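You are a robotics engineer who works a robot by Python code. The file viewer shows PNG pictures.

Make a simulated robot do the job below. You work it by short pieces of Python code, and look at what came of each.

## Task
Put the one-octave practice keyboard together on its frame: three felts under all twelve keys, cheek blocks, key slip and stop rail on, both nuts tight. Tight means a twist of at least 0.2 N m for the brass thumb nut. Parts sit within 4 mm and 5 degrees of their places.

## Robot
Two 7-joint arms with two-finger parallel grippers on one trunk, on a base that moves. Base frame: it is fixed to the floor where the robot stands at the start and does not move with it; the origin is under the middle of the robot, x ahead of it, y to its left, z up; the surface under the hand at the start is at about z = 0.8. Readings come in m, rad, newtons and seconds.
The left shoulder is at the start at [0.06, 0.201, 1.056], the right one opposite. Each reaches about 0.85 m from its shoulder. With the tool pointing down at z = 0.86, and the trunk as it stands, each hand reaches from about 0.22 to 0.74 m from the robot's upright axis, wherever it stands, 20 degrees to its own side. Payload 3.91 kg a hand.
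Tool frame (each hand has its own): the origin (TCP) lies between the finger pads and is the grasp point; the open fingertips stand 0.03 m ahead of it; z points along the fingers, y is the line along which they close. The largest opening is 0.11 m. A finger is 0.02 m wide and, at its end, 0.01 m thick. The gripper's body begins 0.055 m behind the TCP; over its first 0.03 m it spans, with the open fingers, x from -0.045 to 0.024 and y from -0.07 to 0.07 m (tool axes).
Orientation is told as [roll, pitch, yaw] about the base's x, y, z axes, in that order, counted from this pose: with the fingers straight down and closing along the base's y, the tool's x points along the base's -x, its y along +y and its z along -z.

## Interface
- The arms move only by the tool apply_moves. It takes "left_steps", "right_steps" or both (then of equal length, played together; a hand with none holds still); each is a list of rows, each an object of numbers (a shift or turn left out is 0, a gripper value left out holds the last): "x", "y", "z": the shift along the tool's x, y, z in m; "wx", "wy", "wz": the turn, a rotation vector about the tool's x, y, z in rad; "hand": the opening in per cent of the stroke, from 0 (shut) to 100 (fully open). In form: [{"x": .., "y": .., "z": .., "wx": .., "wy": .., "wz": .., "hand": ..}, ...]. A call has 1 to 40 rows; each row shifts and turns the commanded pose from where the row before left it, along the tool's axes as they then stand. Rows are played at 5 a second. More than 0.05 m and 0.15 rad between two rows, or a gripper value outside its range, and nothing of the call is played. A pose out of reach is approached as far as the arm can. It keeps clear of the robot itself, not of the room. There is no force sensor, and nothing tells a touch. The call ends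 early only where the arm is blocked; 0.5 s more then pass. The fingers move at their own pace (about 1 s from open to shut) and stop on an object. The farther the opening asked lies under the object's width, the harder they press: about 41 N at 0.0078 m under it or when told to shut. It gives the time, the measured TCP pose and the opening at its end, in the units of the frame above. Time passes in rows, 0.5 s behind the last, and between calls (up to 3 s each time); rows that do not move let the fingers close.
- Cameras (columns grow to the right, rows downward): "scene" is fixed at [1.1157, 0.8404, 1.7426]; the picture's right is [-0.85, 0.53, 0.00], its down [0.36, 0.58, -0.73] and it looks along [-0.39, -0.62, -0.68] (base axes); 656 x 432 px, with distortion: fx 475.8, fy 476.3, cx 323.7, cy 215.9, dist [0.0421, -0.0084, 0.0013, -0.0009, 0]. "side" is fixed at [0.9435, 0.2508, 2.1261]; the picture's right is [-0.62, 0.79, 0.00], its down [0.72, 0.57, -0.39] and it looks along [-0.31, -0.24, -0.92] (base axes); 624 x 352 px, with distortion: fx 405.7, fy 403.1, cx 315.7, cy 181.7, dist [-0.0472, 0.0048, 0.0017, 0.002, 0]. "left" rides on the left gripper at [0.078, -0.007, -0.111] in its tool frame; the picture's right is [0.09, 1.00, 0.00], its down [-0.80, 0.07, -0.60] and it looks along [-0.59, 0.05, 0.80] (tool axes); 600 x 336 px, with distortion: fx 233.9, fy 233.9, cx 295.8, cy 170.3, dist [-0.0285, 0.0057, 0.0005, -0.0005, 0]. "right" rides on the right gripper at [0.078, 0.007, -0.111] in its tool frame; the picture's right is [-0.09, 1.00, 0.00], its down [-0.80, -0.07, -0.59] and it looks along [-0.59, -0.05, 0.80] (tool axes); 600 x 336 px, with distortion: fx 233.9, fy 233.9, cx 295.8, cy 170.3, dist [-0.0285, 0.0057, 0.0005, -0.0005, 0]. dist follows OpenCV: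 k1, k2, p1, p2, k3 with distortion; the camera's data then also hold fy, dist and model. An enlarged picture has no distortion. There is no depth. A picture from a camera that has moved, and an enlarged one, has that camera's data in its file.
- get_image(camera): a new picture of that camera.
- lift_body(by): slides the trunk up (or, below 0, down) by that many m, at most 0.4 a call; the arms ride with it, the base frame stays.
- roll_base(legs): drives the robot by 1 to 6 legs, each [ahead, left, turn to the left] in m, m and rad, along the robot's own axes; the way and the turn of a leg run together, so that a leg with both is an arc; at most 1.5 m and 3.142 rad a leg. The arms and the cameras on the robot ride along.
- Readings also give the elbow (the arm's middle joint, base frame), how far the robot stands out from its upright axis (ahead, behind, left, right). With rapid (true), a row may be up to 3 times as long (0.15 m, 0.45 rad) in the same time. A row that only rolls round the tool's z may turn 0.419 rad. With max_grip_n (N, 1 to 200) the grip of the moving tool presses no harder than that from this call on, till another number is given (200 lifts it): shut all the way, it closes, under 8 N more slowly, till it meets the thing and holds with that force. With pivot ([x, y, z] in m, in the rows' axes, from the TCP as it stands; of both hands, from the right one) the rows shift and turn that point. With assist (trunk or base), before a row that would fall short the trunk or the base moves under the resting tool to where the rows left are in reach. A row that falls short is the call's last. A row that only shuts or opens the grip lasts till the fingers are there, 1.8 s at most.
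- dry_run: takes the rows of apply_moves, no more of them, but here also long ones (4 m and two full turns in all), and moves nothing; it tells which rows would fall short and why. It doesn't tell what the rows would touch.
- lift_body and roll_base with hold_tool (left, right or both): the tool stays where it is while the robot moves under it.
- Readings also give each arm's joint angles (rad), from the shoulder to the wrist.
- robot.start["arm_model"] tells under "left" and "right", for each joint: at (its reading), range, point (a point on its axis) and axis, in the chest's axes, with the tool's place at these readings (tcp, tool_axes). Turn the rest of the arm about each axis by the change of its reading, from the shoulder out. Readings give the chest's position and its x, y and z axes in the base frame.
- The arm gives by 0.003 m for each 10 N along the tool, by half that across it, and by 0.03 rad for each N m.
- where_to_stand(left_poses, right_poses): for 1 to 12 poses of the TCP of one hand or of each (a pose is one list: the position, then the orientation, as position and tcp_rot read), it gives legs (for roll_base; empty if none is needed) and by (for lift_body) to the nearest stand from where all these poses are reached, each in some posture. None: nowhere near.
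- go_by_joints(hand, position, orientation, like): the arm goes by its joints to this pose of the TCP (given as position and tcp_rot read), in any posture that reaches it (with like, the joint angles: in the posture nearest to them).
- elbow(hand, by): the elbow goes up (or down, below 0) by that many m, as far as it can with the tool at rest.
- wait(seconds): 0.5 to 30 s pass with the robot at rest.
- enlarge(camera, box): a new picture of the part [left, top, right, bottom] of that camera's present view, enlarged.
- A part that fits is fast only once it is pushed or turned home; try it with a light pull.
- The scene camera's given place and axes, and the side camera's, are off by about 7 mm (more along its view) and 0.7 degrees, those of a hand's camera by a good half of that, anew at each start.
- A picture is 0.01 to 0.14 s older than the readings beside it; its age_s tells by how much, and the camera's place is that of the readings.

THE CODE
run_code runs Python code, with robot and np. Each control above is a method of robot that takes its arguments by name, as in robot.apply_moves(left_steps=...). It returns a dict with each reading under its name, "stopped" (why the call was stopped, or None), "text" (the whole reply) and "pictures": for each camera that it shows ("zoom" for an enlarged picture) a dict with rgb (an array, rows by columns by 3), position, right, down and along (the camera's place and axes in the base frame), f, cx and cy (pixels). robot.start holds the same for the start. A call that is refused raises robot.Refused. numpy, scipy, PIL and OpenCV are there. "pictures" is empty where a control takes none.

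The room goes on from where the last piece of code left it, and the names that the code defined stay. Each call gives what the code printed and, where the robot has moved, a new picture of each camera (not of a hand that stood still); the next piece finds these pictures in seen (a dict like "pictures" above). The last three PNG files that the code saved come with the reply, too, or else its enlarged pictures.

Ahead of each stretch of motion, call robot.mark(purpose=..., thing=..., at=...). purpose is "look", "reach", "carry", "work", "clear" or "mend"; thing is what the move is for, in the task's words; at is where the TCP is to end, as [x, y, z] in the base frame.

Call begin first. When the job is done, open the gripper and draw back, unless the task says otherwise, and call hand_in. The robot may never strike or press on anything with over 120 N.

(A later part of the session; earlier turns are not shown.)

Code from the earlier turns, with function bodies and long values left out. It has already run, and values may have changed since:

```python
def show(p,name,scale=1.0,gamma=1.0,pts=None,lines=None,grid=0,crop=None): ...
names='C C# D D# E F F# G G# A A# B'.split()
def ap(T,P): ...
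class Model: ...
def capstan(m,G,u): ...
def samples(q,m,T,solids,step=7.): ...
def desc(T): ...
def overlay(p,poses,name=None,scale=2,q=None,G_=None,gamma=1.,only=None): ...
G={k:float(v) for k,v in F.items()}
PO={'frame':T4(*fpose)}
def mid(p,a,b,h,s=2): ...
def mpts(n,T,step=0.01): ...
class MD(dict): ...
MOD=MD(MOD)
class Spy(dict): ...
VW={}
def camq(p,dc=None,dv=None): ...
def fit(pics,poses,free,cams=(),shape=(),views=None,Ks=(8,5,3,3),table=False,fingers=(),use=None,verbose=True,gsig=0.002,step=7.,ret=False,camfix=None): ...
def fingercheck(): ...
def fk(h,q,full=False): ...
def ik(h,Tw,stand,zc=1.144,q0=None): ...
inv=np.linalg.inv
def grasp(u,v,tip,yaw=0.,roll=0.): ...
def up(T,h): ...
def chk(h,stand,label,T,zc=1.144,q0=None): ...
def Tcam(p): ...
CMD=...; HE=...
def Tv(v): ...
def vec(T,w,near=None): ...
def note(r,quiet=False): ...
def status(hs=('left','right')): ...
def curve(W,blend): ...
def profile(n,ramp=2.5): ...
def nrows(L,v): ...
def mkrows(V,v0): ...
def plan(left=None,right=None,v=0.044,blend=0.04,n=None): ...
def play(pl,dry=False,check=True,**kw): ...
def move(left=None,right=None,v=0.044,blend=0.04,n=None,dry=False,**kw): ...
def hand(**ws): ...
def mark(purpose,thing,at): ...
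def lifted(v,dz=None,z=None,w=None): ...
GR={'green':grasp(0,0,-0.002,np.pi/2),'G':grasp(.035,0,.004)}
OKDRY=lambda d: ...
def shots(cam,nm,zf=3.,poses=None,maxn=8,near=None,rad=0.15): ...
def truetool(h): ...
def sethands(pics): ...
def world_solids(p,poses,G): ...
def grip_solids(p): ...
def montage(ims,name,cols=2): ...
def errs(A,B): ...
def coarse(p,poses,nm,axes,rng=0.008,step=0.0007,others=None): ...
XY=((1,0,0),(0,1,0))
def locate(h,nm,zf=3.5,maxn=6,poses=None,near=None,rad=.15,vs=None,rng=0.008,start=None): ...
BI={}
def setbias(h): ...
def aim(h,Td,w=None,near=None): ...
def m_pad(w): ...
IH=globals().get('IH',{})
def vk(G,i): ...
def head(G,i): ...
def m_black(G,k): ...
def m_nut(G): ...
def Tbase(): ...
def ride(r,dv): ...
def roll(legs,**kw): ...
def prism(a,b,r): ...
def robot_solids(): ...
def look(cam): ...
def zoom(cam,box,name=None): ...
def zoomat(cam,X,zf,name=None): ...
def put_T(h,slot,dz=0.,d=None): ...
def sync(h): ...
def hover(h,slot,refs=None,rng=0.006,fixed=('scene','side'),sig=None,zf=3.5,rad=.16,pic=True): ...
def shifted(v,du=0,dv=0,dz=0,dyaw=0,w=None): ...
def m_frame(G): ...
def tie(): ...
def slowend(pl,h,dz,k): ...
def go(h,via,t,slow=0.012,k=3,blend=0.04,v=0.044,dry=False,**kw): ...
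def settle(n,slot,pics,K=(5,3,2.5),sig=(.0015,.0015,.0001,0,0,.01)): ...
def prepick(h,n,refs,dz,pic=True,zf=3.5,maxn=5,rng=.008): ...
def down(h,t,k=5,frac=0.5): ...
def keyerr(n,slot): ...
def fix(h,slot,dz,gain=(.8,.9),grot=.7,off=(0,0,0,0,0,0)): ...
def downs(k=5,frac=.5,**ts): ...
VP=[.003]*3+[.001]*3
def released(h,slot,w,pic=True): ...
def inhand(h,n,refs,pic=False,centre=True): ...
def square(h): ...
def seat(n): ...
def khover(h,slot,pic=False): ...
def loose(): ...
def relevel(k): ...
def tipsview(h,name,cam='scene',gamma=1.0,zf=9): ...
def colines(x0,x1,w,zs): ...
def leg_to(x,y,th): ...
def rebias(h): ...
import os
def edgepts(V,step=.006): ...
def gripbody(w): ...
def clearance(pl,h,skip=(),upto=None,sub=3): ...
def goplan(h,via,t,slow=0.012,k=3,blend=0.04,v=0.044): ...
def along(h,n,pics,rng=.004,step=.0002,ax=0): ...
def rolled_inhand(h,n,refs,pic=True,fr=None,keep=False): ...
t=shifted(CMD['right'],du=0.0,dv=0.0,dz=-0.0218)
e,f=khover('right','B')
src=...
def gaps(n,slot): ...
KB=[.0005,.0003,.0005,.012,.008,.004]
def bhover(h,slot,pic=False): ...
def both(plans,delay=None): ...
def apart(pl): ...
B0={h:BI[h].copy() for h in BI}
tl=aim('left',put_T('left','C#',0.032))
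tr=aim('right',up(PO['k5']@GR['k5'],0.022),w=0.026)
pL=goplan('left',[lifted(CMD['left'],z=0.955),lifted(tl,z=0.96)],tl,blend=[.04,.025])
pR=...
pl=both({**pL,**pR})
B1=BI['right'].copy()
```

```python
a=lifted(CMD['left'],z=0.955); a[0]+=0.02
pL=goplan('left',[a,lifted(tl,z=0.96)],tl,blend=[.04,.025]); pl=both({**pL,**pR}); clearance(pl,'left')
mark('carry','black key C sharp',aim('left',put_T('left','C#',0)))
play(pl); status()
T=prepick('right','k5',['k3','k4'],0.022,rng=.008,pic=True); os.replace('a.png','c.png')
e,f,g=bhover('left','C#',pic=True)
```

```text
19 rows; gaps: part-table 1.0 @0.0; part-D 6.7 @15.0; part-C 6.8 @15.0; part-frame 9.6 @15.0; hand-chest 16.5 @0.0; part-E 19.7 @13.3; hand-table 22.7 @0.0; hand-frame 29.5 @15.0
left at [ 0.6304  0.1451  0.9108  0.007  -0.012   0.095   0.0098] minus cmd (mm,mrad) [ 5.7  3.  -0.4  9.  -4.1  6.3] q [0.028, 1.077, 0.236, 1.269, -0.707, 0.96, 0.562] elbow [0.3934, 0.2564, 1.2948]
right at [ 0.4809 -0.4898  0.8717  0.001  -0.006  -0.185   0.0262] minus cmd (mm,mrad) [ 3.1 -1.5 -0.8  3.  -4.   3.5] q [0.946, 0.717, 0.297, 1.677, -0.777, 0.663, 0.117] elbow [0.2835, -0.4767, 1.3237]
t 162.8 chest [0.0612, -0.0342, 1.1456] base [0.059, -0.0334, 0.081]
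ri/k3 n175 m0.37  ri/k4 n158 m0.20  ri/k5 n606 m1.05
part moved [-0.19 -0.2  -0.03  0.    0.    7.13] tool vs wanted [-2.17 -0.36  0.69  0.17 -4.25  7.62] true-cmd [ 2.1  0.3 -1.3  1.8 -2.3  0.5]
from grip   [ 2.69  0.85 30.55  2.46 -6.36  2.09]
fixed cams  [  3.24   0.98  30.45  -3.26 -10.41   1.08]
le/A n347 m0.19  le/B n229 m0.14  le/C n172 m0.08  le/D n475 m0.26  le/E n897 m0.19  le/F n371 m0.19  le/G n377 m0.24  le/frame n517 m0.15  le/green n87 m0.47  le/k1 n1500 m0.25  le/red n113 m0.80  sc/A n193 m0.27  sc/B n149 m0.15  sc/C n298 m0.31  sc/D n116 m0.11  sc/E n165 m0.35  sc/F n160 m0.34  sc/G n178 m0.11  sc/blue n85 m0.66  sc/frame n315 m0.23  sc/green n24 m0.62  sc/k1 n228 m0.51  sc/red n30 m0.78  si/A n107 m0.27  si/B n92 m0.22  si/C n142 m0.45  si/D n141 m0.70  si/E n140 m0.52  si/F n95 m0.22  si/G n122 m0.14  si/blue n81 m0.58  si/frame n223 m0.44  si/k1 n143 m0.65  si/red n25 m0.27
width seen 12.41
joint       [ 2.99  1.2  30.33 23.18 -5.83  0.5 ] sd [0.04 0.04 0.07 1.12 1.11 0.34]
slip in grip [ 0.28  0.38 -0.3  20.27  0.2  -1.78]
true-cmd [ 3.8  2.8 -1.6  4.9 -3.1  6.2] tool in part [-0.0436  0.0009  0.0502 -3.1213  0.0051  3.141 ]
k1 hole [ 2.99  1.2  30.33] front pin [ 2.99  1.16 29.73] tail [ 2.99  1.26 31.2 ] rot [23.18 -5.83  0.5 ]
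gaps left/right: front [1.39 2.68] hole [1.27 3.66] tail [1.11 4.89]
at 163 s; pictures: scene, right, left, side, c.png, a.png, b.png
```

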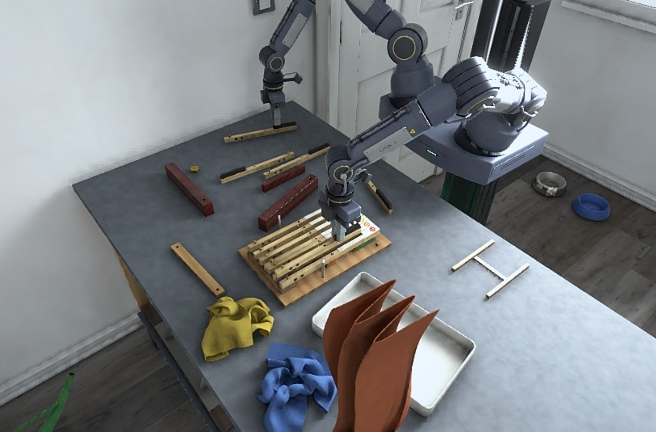

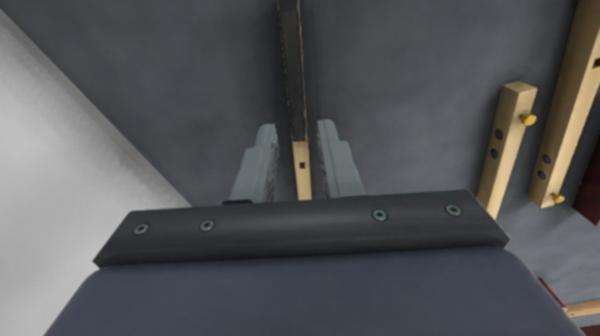

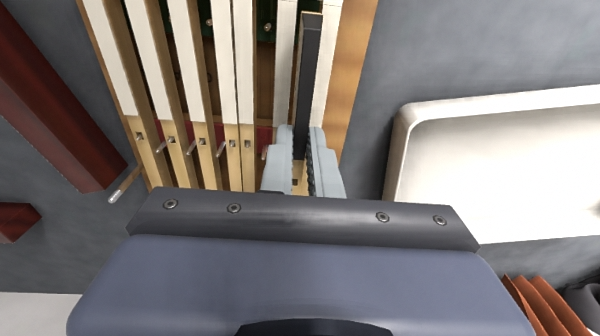

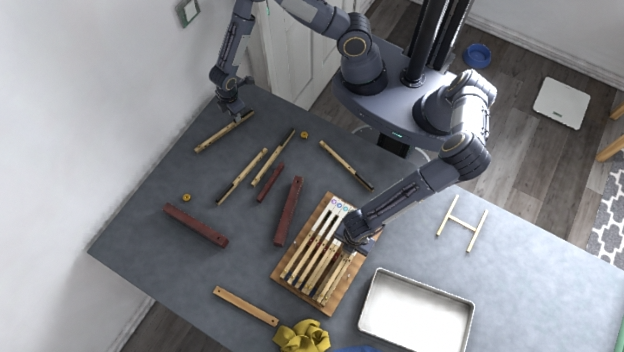

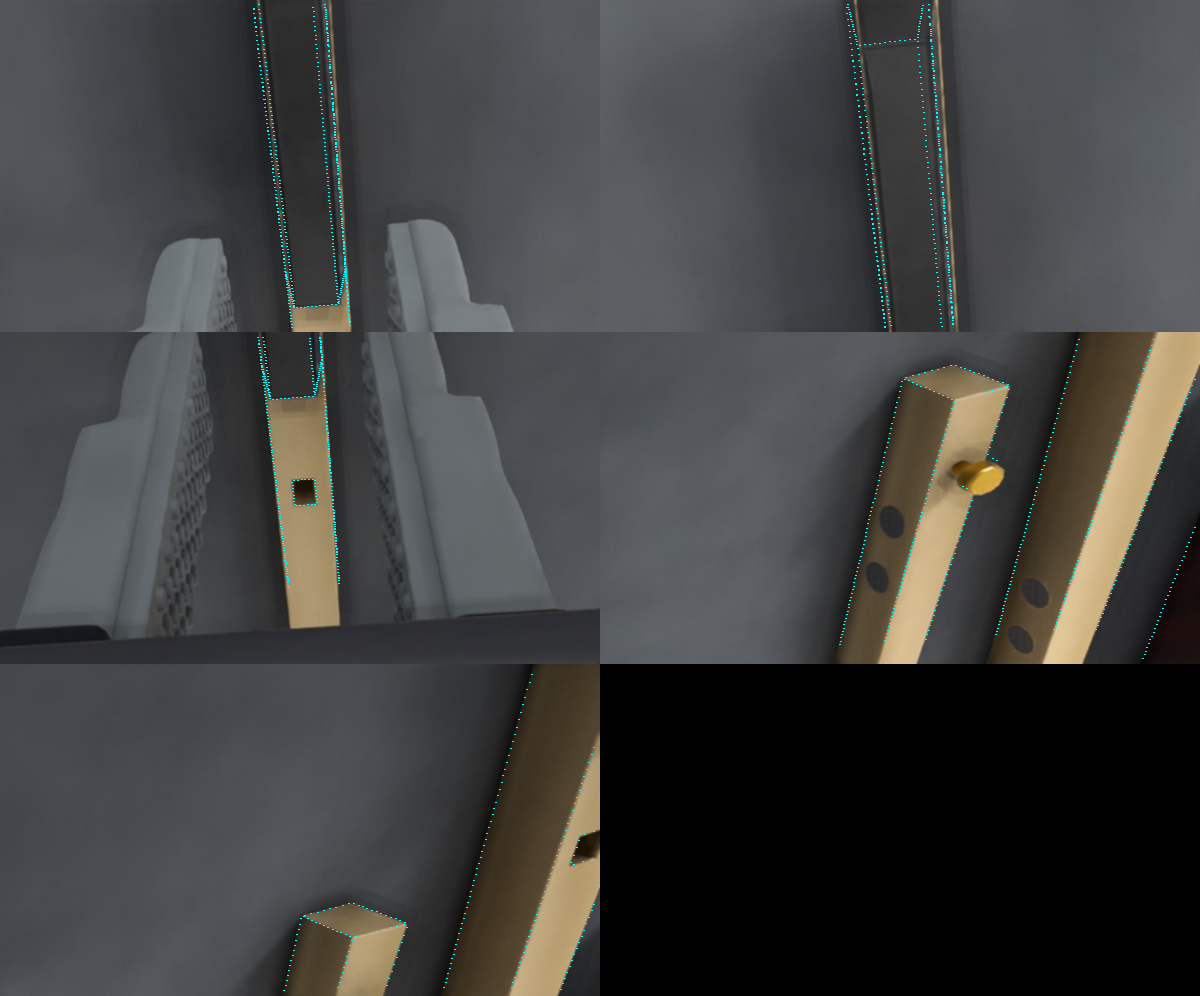

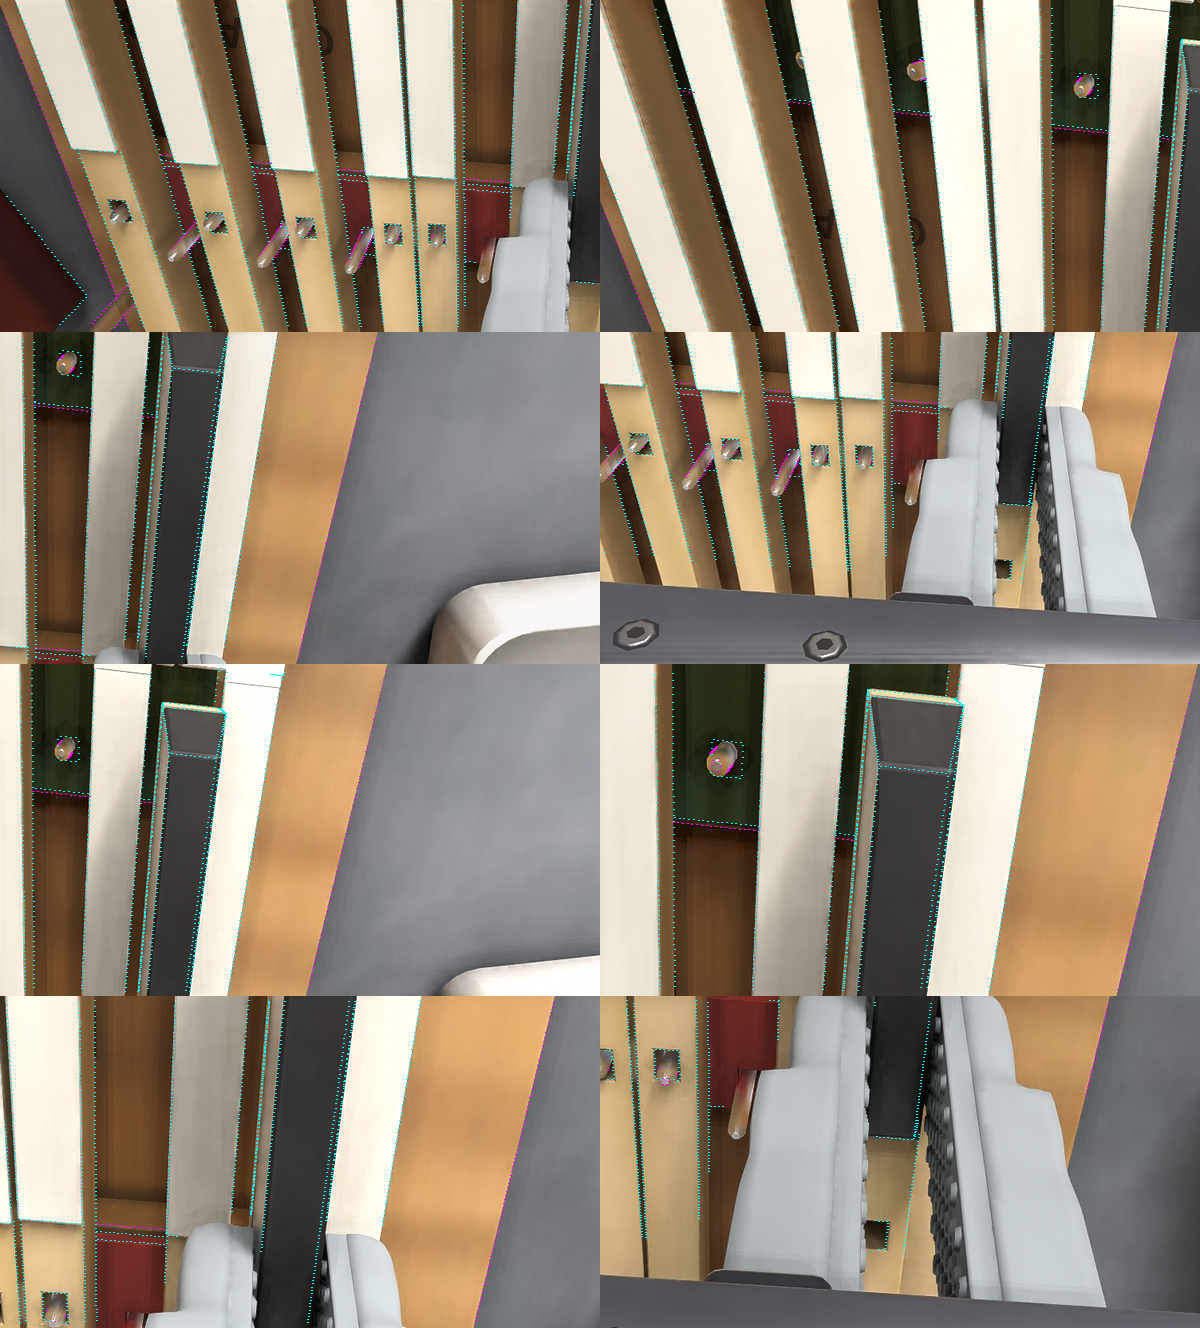

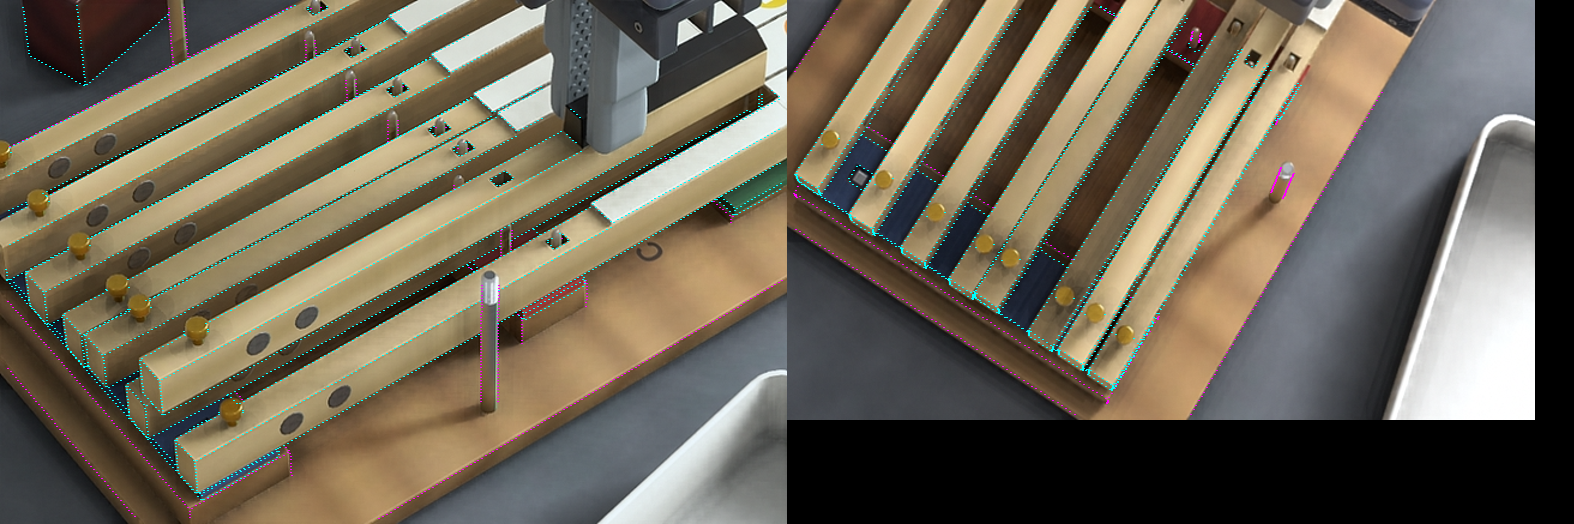

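```python
src='''
def prepick2(h,n,refs,dz,pic=True,ysig=.02,rng=.006):
    "as prepick, but the part is first measured afresh by the fixed cameras"
    old=PO[n].copy(); Tf=[]
    for c in ('scene','side'):
        try: Tf+=shots(c,[n],6,maxn=3)
        except ValueError: pass
    fit(Tf,PO,{n:[.002,.002,0,0,0,ysig]},Ks=(6,4,3,2),use=[n])
    b=look(h); VW[b['view']]=np.zeros(6); nm=[n]+refs
    d=coarse(b,PO,nm,XY,rng); VW[b['view']][:3]-=d
    fr={k:[.0005,.0005,.0001,0,0,.003] for k in nm if k!='frame'}
    fit([b],PO,{},views=VP,Ks=(2.5,2,1.5),step=4,use=nm,verbose=False)
    T=shots(h,[n],4,maxn=3)+(shots(h,refs,3,maxn=2) if refs else [])
    fit(T+Tf,PO,fr,views=VP,Ks=(5,3,2.5),use=nm,verbose=False); setbias(h)
    print('part moved',errs(PO[n],old),'tool vs wanted',errs(truetool(h),up(PO[n]@GR[n],dz)),'true-cmd',np.round(BI[h]*1000,1))
    if pic: montage([overlay(p,PO,scale=1) for p in T+Tf[:3]],'a.png')
    return T
def bhover(h,slot,pic=False):
    square(h); r=hover(h,slot,sig=[.0005,.0003,.0005,.001,.008,.004],pic=pic); n=IH[h][0]; e,f=keyerr(n,slot); return e,f,gaps(n,slot)
'''
open('lib23.py','w').write(src); exec(src)
T=prepick2('right','k5',['k3','k4'],0.022)
e,f,g=bhover('left','C#')
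```

```text
sc/k5 n258 m0.24  si/k5 n161 m0.22
part moved [ 0.32 -0.39 -0.07  0.    0.   -2.43] tool vs wanted [-1.76 -0.25  0.05  1.05 -4.08  5.02] true-cmd [ 2.   0.1 -0.7  1.  -2.1  0.7]
from grip   [ 2.99  0.84 30.15  2.39 -5.05  0.33]
fixed cams  [  3.23   1.01  30.38   2.28 -10.64   1.15]
le/A n320 m0.17  le/B n210 m0.14  le/C n173 m0.09  le/D n472 m0.27  le/E n891 m0.21  le/F n367 m0.19  le/G n379 m0.26  le/frame n507 m0.17  le/green n86 m0.43  le/k1 n1569 m0.48  le/red n112 m0.78  sc/A n193 m0.25  sc/B n148 m0.14  sc/C n298 m0.34  sc/D n117 m0.15  sc/E n165 m0.35  sc/F n160 m0.36  sc/G n179 m0.11  sc/blue n86 m0.69  sc/frame n314 m0.23  sc/green n24 m0.56  sc/k1 n229 m0.52  sc/red n29 m0.76  si/A n107 m0.32  si/B n92 m0.20  si/C n142 m0.44  si/D n140 m0.67  si/E n140 m0.50  si/F n95 m0.23  si/G n122 m0.15  si/blue n83 m0.61  si/frame n223 m0.44  si/k1 n143 m0.40  si/red n26 m0.28
width seen 12.38
joint       [ 2.96  0.96 30.32  4.89 -5.21  0.76] sd [0.04 0.04 0.07 0.85 1.13 0.34]
slip in grip [-0.01  0.14  0.02  2.55  0.68  0.43]
true-cmd [ 3.8  2.9 -1.7  4.3 -3.1  6.1] tool in part [-0.0436  0.0003  0.0502 -3.139   0.0058  3.1406]
k1 hole [ 2.96  0.96 30.32] front pin [ 2.96  0.88 29.79] tail [ 2.96  1.07 31.11] rot [ 4.89 -5.21  0.76]
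gaps left/right: front [1.69 2.37] hole [1.53 3.39] tail [1.33 4.67]
at 163 s; pictures: a.png
```

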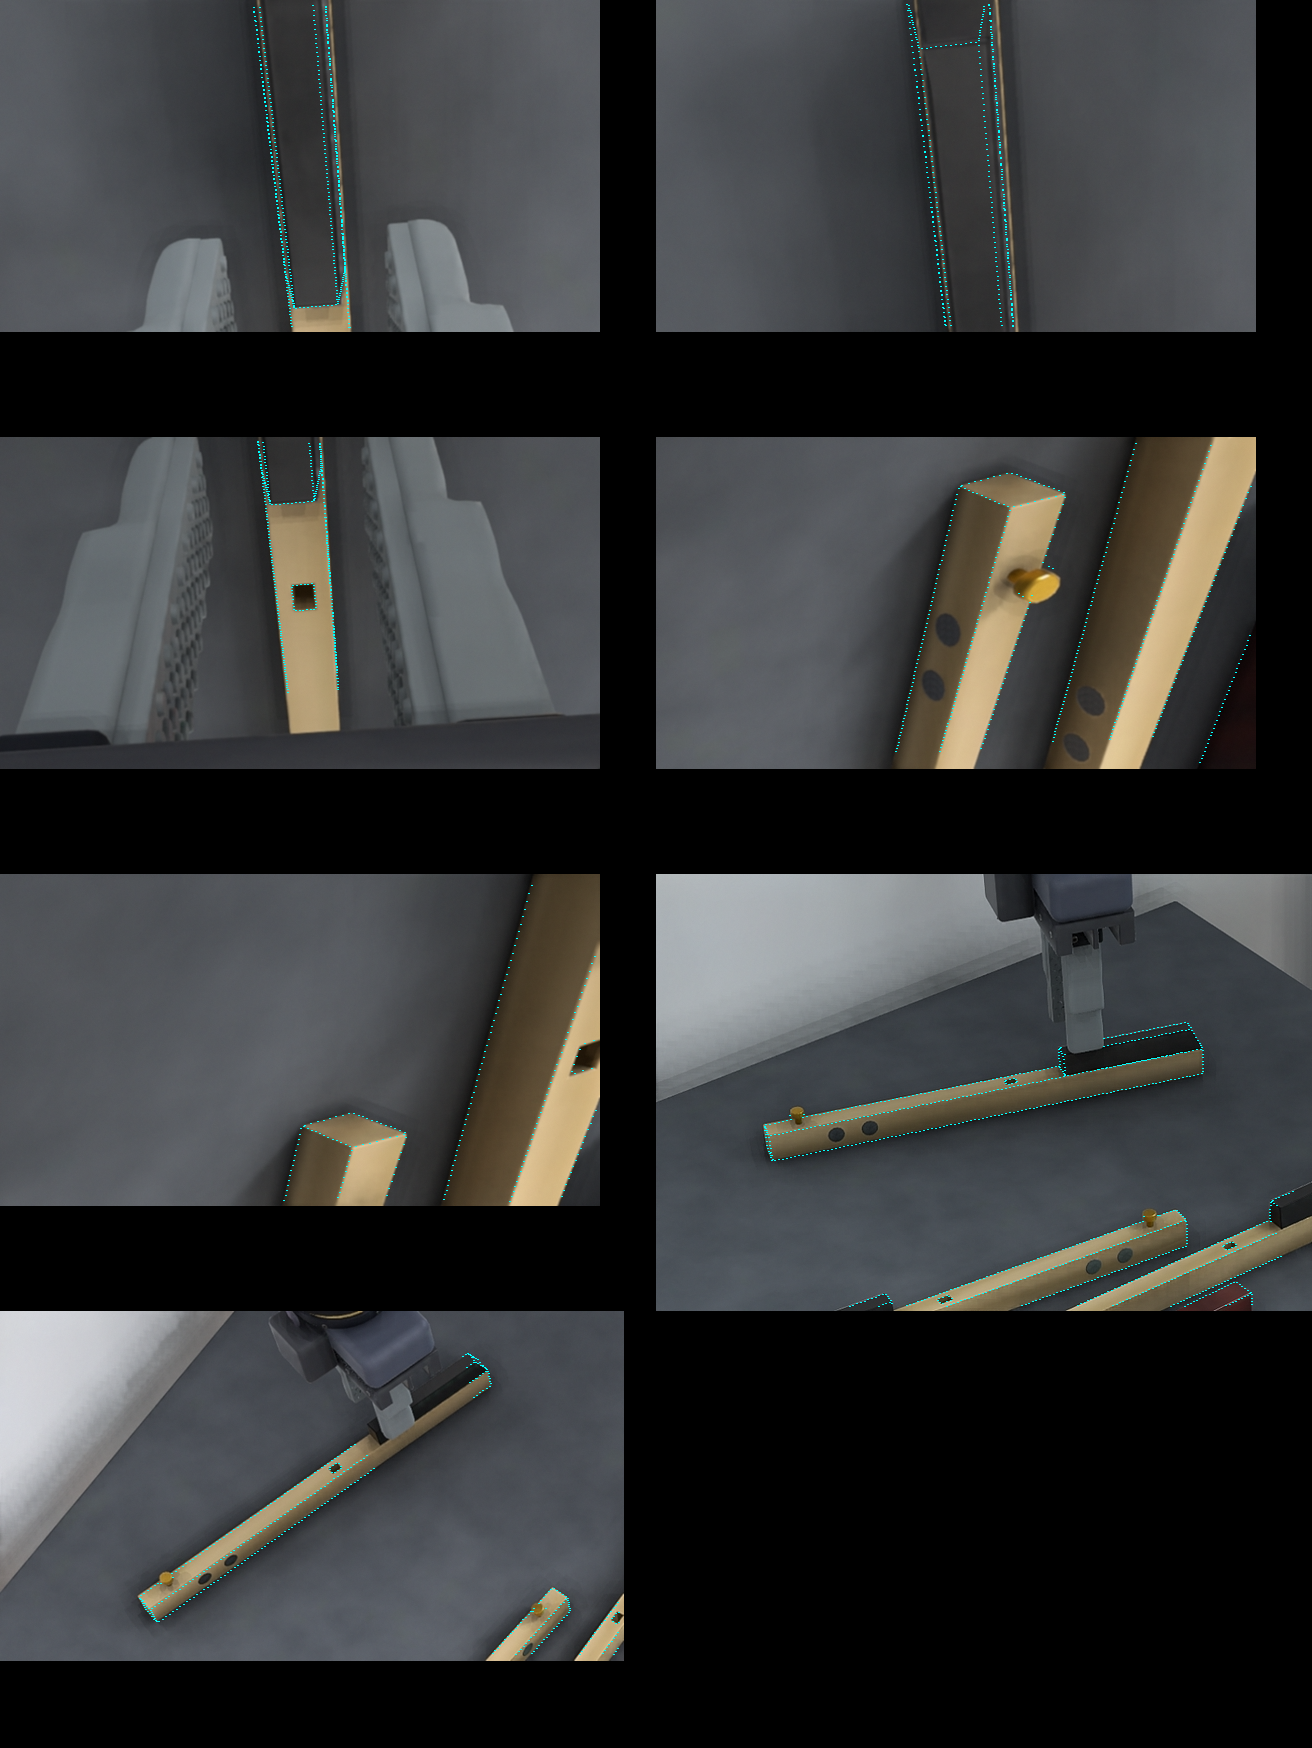

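```python
ims=[]
for h,n in (('right','k5'),('left','k1')):
    for u in (-.105,-.06):
        p=zoomat(h,ap(PO[n],[u,0,.025]),8); ims.append(show(camq(p),None,1.3,0.6))
montage(ims,'a.png')
s=open('lib1.py').read(); i=s.find('def fimg'); print(s[i:i+1500])
```

```text
(p, name, scale=1.0, gamma=1.0, pts=None, lines=None, grid=0, crop=None)
    return sol+list(
at 163 s; pictures: a.png
```

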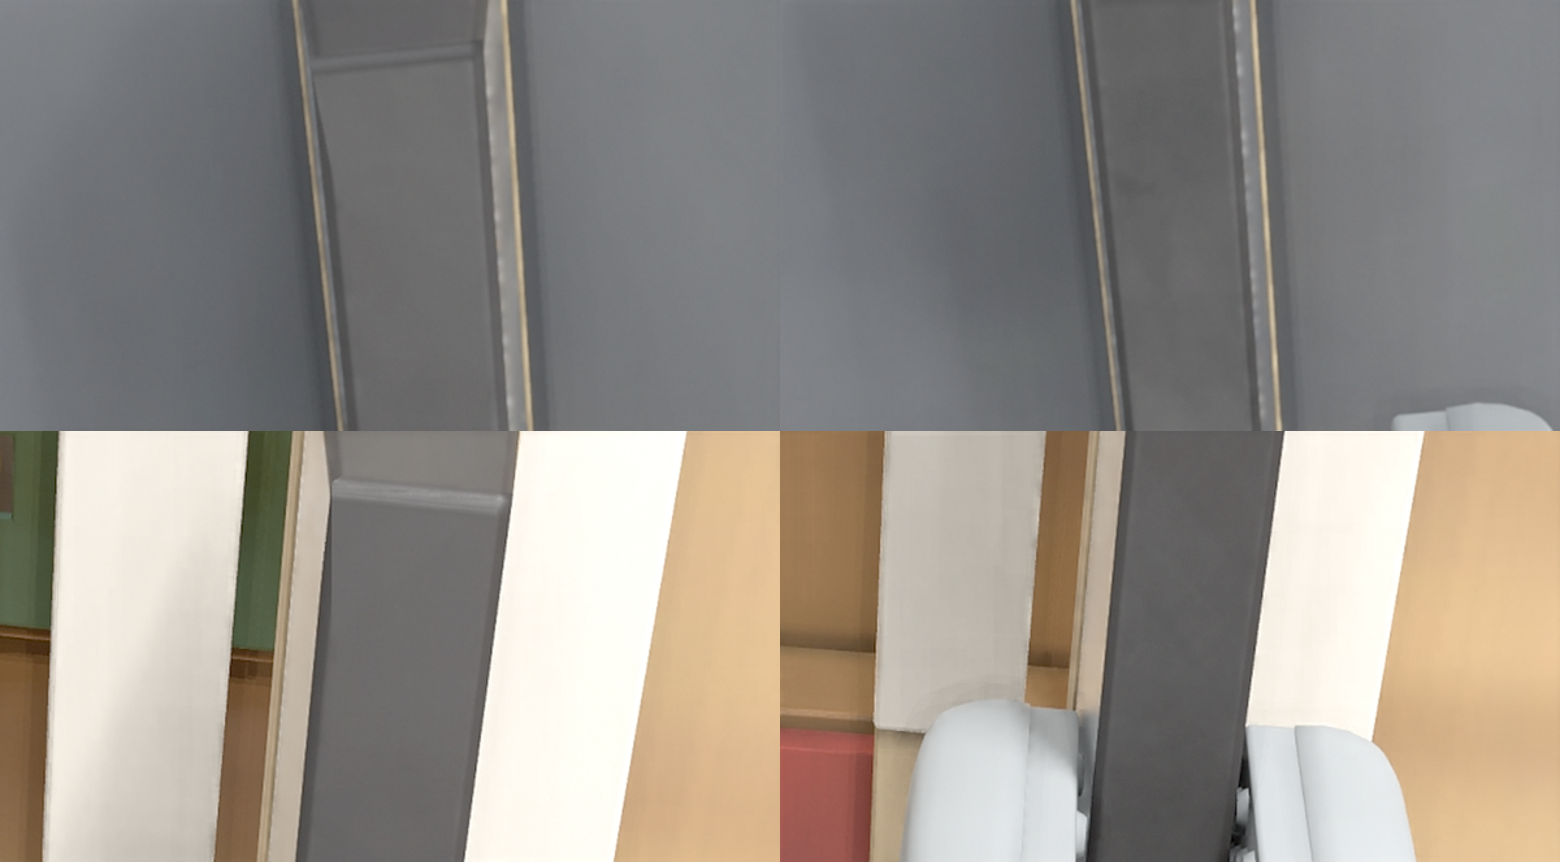

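```python
src='''
def m_black(G,k):
    m=Model(); a=G['wk'+k]/2; h=G['hk']; u0=-G['bf']; u1=-G['be']; u3=G['bt']; b=G['sw']/2; H=h+G['shh']; us=u0+G['sb']
    m.occ(u0,u3,-a,a,0,h); B=m.R4(u0,u1,-a+.0002,a-.0002,h); Tp=m.R4(us,u1,-b,b,H); m.sol.append(B+Tp)
    for s in (1,-1):
        for z in (0,h): m.seg((u0,s*a,z),(u1,s*a,z))
        m.seg((us,s*b,H),(u1,s*b,H)); m.seg((u0,s*a,h),(us,s*b,H)); m.seg((u1,s*a,h),(u1,s*b,H)); m.seg((u0,s*a,0),(u0,s*a,h))
    m.seg((us,-b,H),(us,b,H)); m.nohand=len(m.S)
    for s in (1,-1):
        for z in (0,h): m.seg((u1,s*a,z),(u3,s*a,z))
        m.seg((u3,s*a,0),(u3,s*a,h))
    for u in (u0,u3):
        for z in (0,h): m.seg((u,-a,z),(u,a,z))
    m.seg((u1,-b,H),(u1,b,H)); m.seg((u1,-a,h),(u1,a,h))
    m.rect(0,0,G['hu'],G['hv'],h); capstan(m,G,u3-G['cp'])
    return m.done()
if 'samples0' not in globals(): samples0=samples
ALL=[False]
def samples(q,m,T,solids,step=7.):
    idx,t,uv,nr=samples0(q,m,T,solids,step)
    if not ALL[0] and q.get('cam') in HE and hasattr(m,'nohand') and len(idx):
        ax=T[:3,1]; k=(idx>=m.nohand)|(abs((np.asarray(q['position'])-T[:3,3])@ax)>0.02); idx,t,uv,nr=idx[k],t[k],uv[k],nr[k]
    return idx,t,uv,nr
'''
open('lib24.py','w').write(src); exec(src)
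for k in ('k1','k2','k3','k4','k5'): MOD[k]=(lambda k:(lambda G:m_black(G,k)))(k)
T=prepick2('right','k5',['k3','k4'],0.022); os.replace('a.png','c.png')
e,f,g=bhover('left','C#',pic=True)
```

```text
sc/k5 n235 m0.23  si/k5 n154 m0.19
part moved [ 0.05 -0.03 -0.01  0.    0.   -5.96] tool vs wanted [-1.77 -0.71  0.01  0.58 -3.81 -2.38] true-cmd [ 2.  -0.1 -0.7  1.4 -1.8  2.1]
from grip   [ 2.99  0.93 30.16  2.32 -4.05  0.79]
fixed cams  [  3.34   1.15  30.57   2.19 -10.83   1.66]
le/A n347 m0.19  le/B n228 m0.16  le/C n149 m0.10  le/D n393 m0.26  le/E n718 m0.17  le/F n334 m0.12  le/G n378 m0.24  le/frame n454 m0.18  le/green n86 m0.35  le/k1 n104 m0.49  le/red n93 m0.69  sc/A n199 m0.17  sc/B n151 m0.13  sc/C n294 m0.36  sc/D n115 m0.14  sc/E n163 m0.34  sc/F n158 m0.34  sc/G n180 m0.10  sc/blue n89 m0.66  sc/frame n319 m0.23  sc/green n23 m0.28  sc/k1 n227 m0.30  sc/red n28 m0.69  si/A n105 m0.25  si/B n92 m0.18  si/C n139 m0.47  si/D n138 m0.59  si/E n137 m0.62  si/F n93 m0.17  si/G n120 m0.09  si/blue n81 m0.51  si/frame n226 m0.50  si/k1 n141 m0.43  si/red n24 m0.51
width seen 11.99
joint       [ 3.06  1.08 30.44  2.13 -8.01  0.7 ] sd [0.05 0.05 0.07 0.99 1.23 0.86]
slip in grip [ 0.02  0.22  0.1  -0.92 -4.3  -0.13]
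true-cmd [ 4.   2.8 -1.6  5.  -1.6  6.2] tool in part [-0.0434 -0.      0.0503  3.1407  0.0015  3.1407]
k1 hole [ 3.06  1.08 30.44] front pin [ 3.07  1.01 29.62] tail [ 3.06  1.18 31.64] rot [ 2.13 -8.01  0.7 ]
gaps left/right: front [1.52 2.56] hole [1.43 3.53] tail [1.31 4.73]
at 163 s; pictures: c.png, a.png, b.png
```

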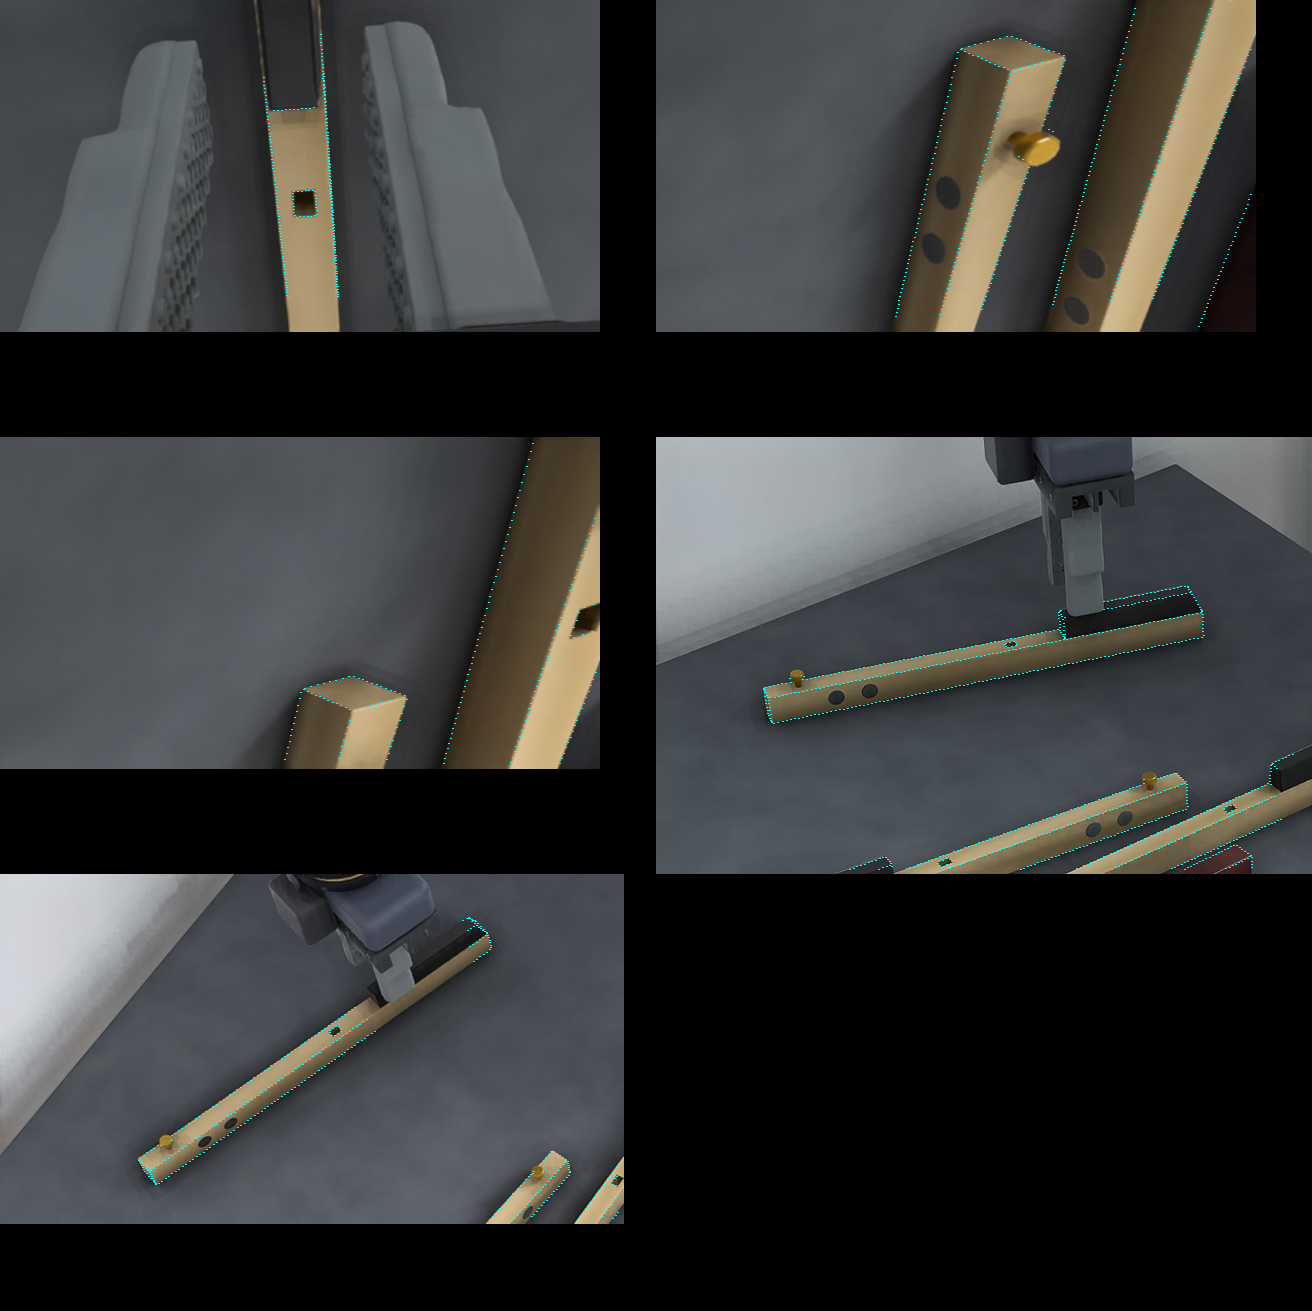

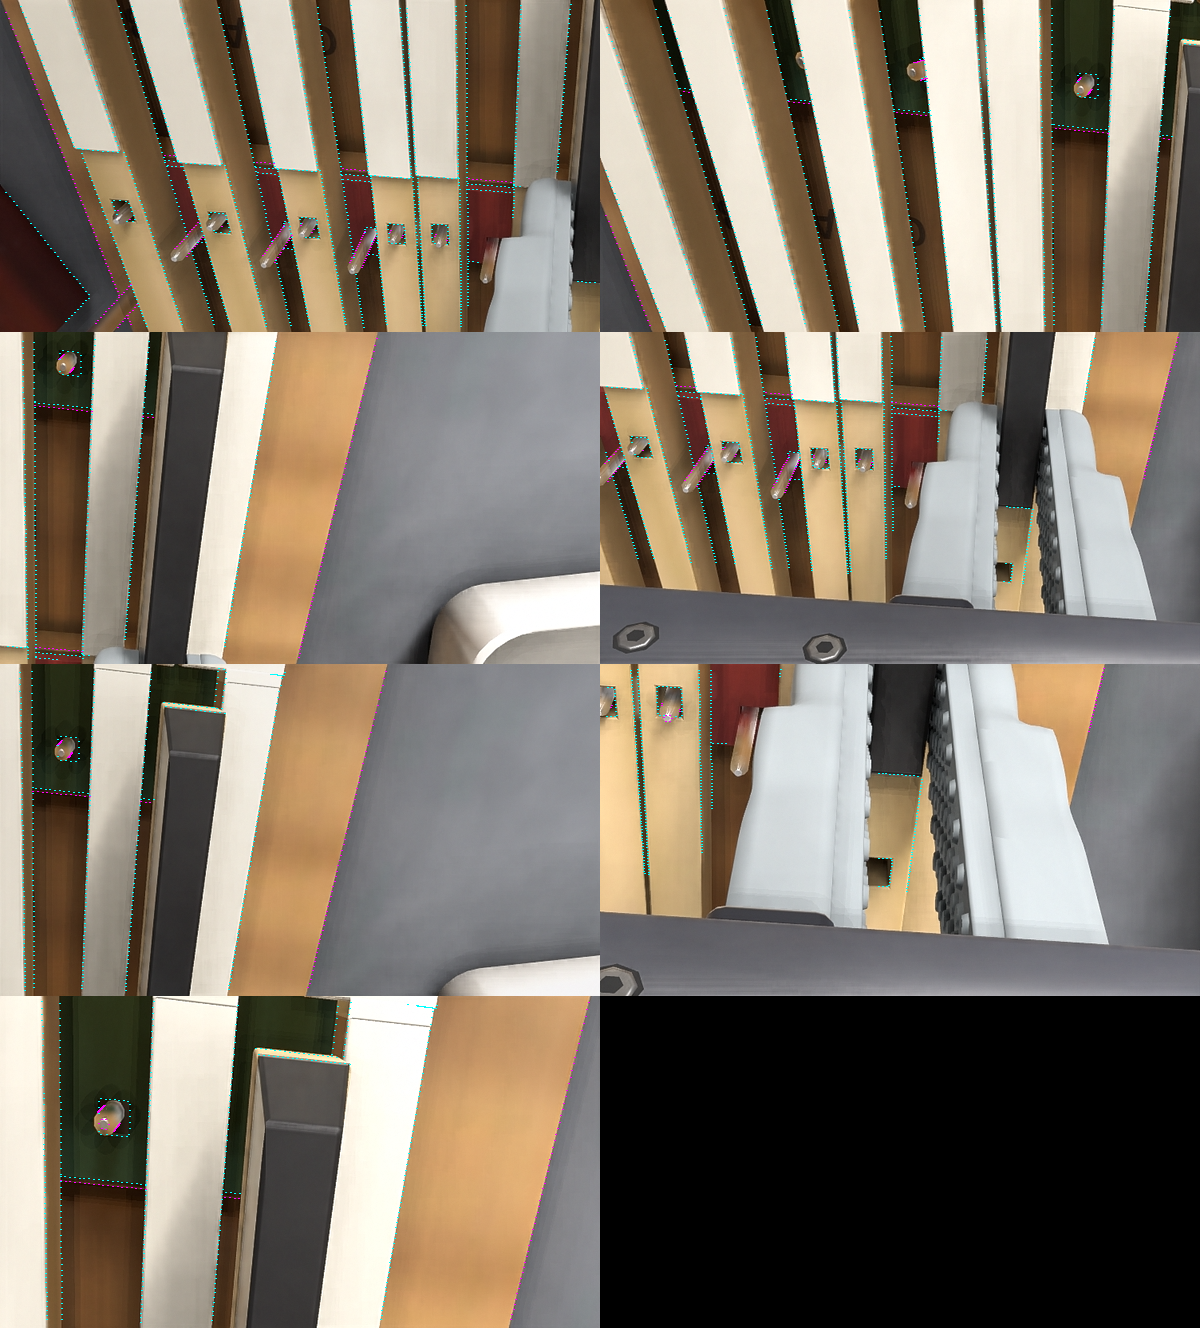

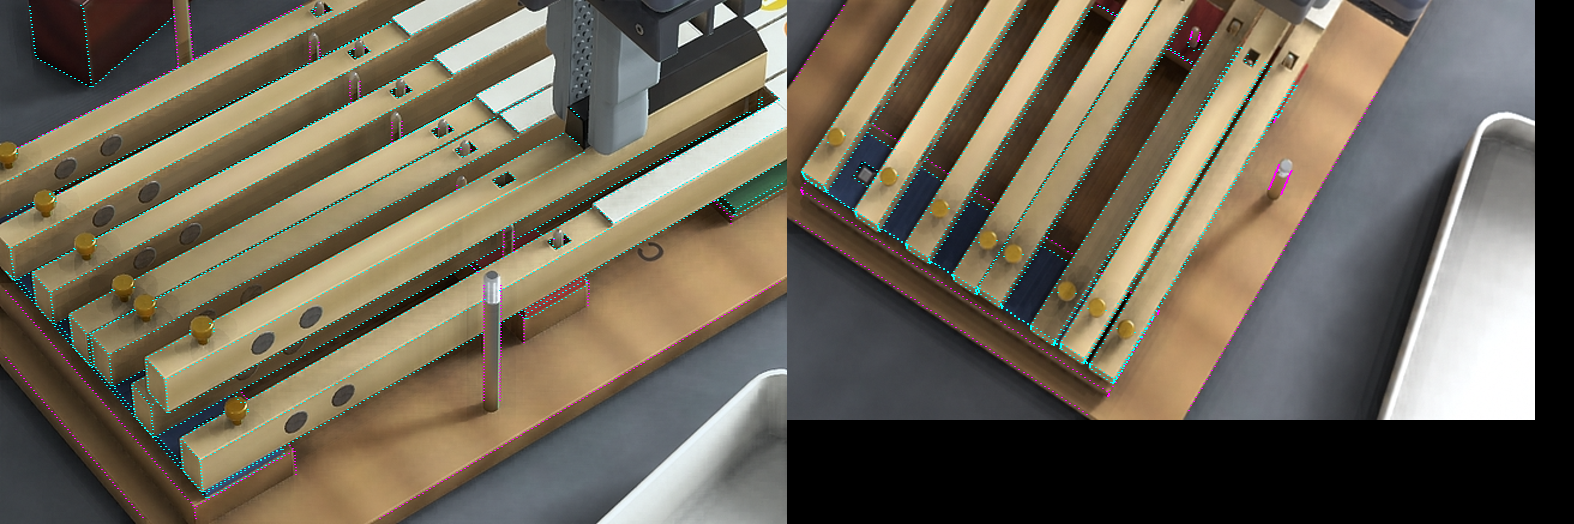

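```python
tl=shifted(CMD['left'],du=-0.0023,dv=-0.0007,dz=-0.006)
tr=aim('right',up(PO['k5']@GR['k5'],-0.0002))
downs(k=4,left=tl,right=tr)
T=prepick2('right','k5',['k3','k4'],0.,pic=False,ysig=.003,rng=.003)
e,f,g=bhover('left','C#')
```

```text
sc/k5 n227 m0.23  si/k5 n149 m0.21
part moved [ 0.03  0.04  0.03  0.    0.   -0.58] tool vs wanted [ 0.6  -0.08 -0.79 -2.11  5.84 -3.05] true-cmd [ 1.4 -0.   0.3  3.5  4.   4.6]
from grip   [ 1.23  1.99 23.08  1.7  -7.92  0.71]
fixed cams  [  1.5    1.91  23.28   1.62 -11.13   1.39]
le/A n335 m0.15  le/B n288 m0.15  le/C n147 m0.17  le/D n463 m0.34  le/E n669 m0.21  le/F n337 m0.14  le/G n411 m0.23  le/frame n384 m0.14  le/green n85 m0.40  le/k1 n111 m0.61  le/red n67 m0.78  sc/A n190 m0.26  sc/B n141 m0.19  sc/C n276 m0.34  sc/D n104 m0.64  sc/E n225 m0.23  sc/F n160 m0.28  sc/G n180 m0.14  sc/blue n84 m0.56  sc/frame n316 m0.24  sc/green n23 m0.45  sc/k1 n227 m0.27  sc/red n34 m0.67  si/A n105 m0.29  si/B n92 m0.20  si/C n139 m0.60  si/D n138 m0.26  si/E n138 m0.57  si/F n92 m0.16  si/G n120 m0.08  si/blue n82 m0.50  si/frame n225 m0.49  si/k1 n143 m0.15  si/red n28 m0.52
width seen 12.02
joint       [ 1.27  1.89 23.22  1.5  -8.4   0.33] sd [0.05 0.05 0.07 0.99 1.25 0.84]
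slip in grip [ 0.03 -0.05 -0.03 -1.12 -0.12 -0.43]
true-cmd [ 4.3  4.4 -2.8  4.6 -1.9  6.3] tool in part [-0.0434 -0.      0.0503  3.1405  0.0014  3.1411]
k1 hole [ 1.27  1.89 23.22] front pin [ 1.28  1.86 22.37] tail [ 1.27  1.94 24.48] rot [ 1.5  -8.4   0.33]
gaps left/right: front [0.67 3.39] hole [0.7  4.31] tail [0.74 5.46]
at 164 s; pictures: scene, right, left, side, 1493_zoom.png, 1494_zoom.png, 1495_zoom.png
```

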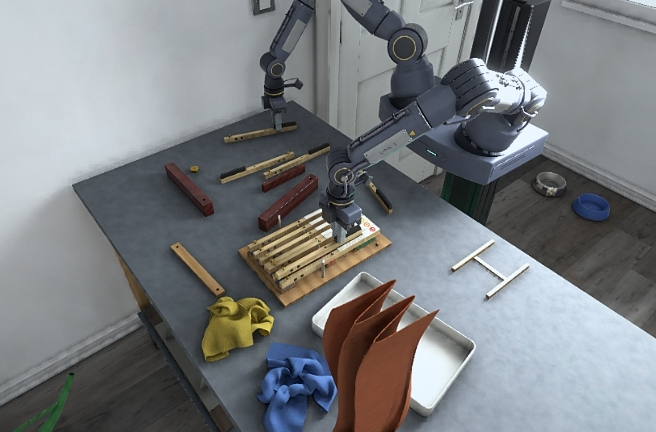

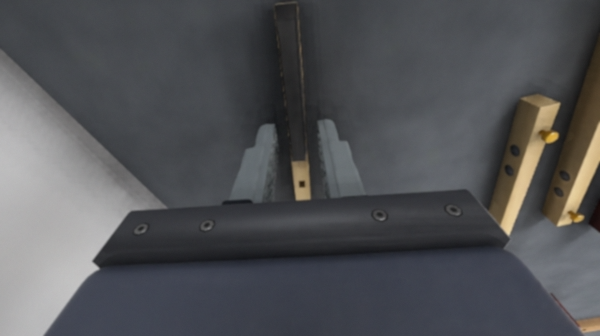

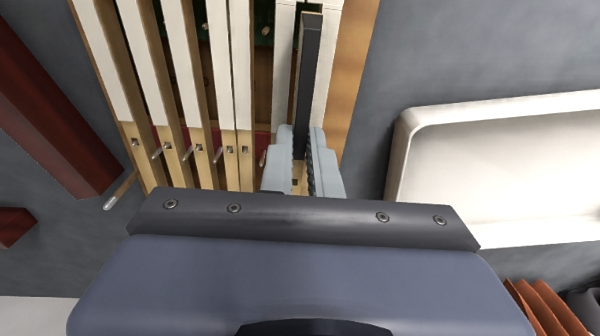

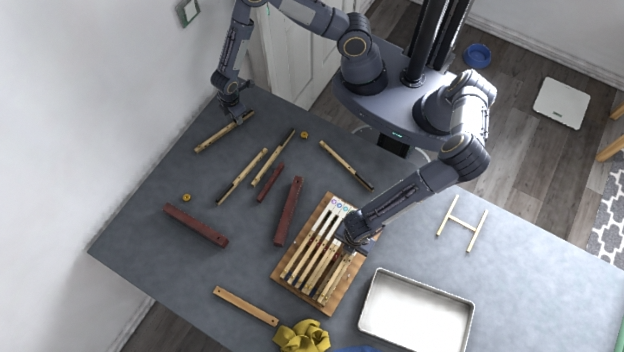

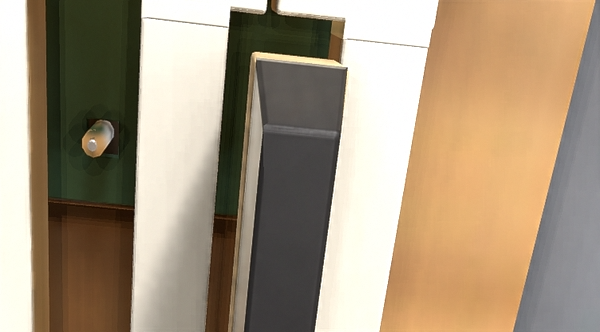

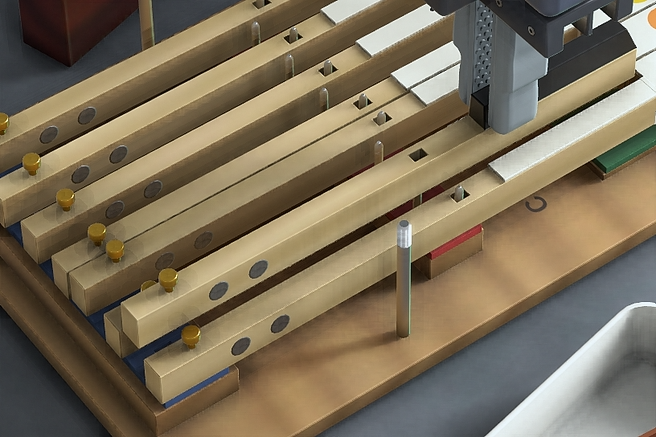

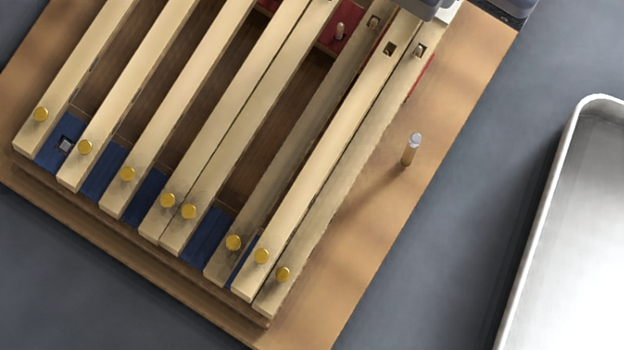

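```python
tl=shifted(CMD['left'],du=-0.0008,dv=-0.0015,dz=-0.0002)
pl=plan(left=[tl],n=3); pl['right']=np.repeat(lifted(CMD['right'],0,w=0.)[None],3,0)
pl={h:np.r_[V,V[-1:],V[-1:]] for h,V in pl.items()}
play(pl); status()
e,f,g=bhover('left','C#')
rolled_inhand('right','k5',['k3','k4'],keep=True,fr=[.001,.001,.0003,.003,.003,.02])
```

```text
left at [ 0.6277  0.1405  0.904   0.007  -0.012   0.095   0.0098] minus cmd (mm,mrad) [ 5.9  0.9 -1.   9.  -4.1  6.3] q [0.026, 1.086, 0.229, 1.278, -0.71, 0.944, 0.571] elbow [0.3944, 0.2571, 1.2907]
right at [ 0.4772 -0.4883  0.8507  0.001   0.     -0.185   0.01  ] minus cmd (mm,mrad) [ 1.  -1.1  0.4  2.4 -1.8  5.8] q [0.939, 0.764, 0.267, 1.67, -0.798, 0.623, 0.133] elbow [0.2924, -0.4789, 1.31]
t 165.8 chest [0.0612, -0.0342, 1.1456] base [0.059, -0.0334, 0.081]
from grip   [ 0.72 -0.33 23.66  1.65 -7.29  0.39]
fixed cams  [  1.02  -0.27  24.1    1.62 -10.98   1.88]
le/A n372 m0.16  le/B n273 m0.17  le/C n310 m0.33  le/D n291 m0.27  le/E n650 m0.24  le/F n363 m0.15  le/G n450 m0.22  le/frame n383 m0.19  le/green n66 m0.47  le/k1 n118 m0.30  le/red n91 m0.84  sc/A n192 m0.20  sc/B n149 m0.19  sc/C n296 m0.46  sc/D n118 m0.13  sc/E n166 m0.32  sc/F n160 m0.32  sc/G n179 m0.15  sc/blue n83 m0.53  sc/frame n316 m0.24  sc/green n24 m0.53  sc/k1 n230 m0.32  sc/red n30 m0.75  si/A n108 m0.27  si/B n94 m0.20  si/C n139 m0.57  si/D n125 m0.44  si/E n140 m0.59  si/F n95 m0.16  si/G n124 m0.08  si/blue n79 m0.51  si/frame n224 m0.47  si/k1 n141 m0.38  si/red n30 m0.48
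width seen 12.03
joint       [ 0.76 -0.38 23.91  1.66 -8.33  1.2 ] sd [0.05 0.05 0.07 0.99 1.26 0.84]
slip in grip [ 0.03  0.04 -0.01 -1.32 -0.31  0.79]
true-cmd [ 4.7  3.6 -1.9  5.  -1.5  6.4] tool in part [-0.0434 -0.0001  0.0503  3.1403  0.001   3.1403]
k1 hole [ 0.76 -0.38 23.91] front pin [ 0.77 -0.5  23.07] tail [ 0.76 -0.2  25.16] rot [ 1.66 -8.33  1.2 ]
gaps left/right: front [3.06 1.1 ] hole [3.02 2.08] tail [2.98 3.31]
along 1.734723475976807e-18
ri/k3 n90 m0.48  ri/k4 n121 m0.33  ri/k5 n72 m0.38  sc/k3 n107 m0.14  sc/k4 n134 m0.13  sc/k5 n229 m0.23  si/k3 n21 m0.26  si/k4 n43 m0.16  si/k5 n148 m0.20
right k5 grip 0.01 tool vs planned grasp [ 1.22  0.16 -0.43 -2.07  1.48  1.61] true-cmd [ 0.3  0.2 -0.1  3.8 -0.5  3.8] part [ 0.5219 -0.4957  0.7994  0.0003 -0.0002 -0.1854]
at 166 s; pictures: scene, right, side, c.png
```

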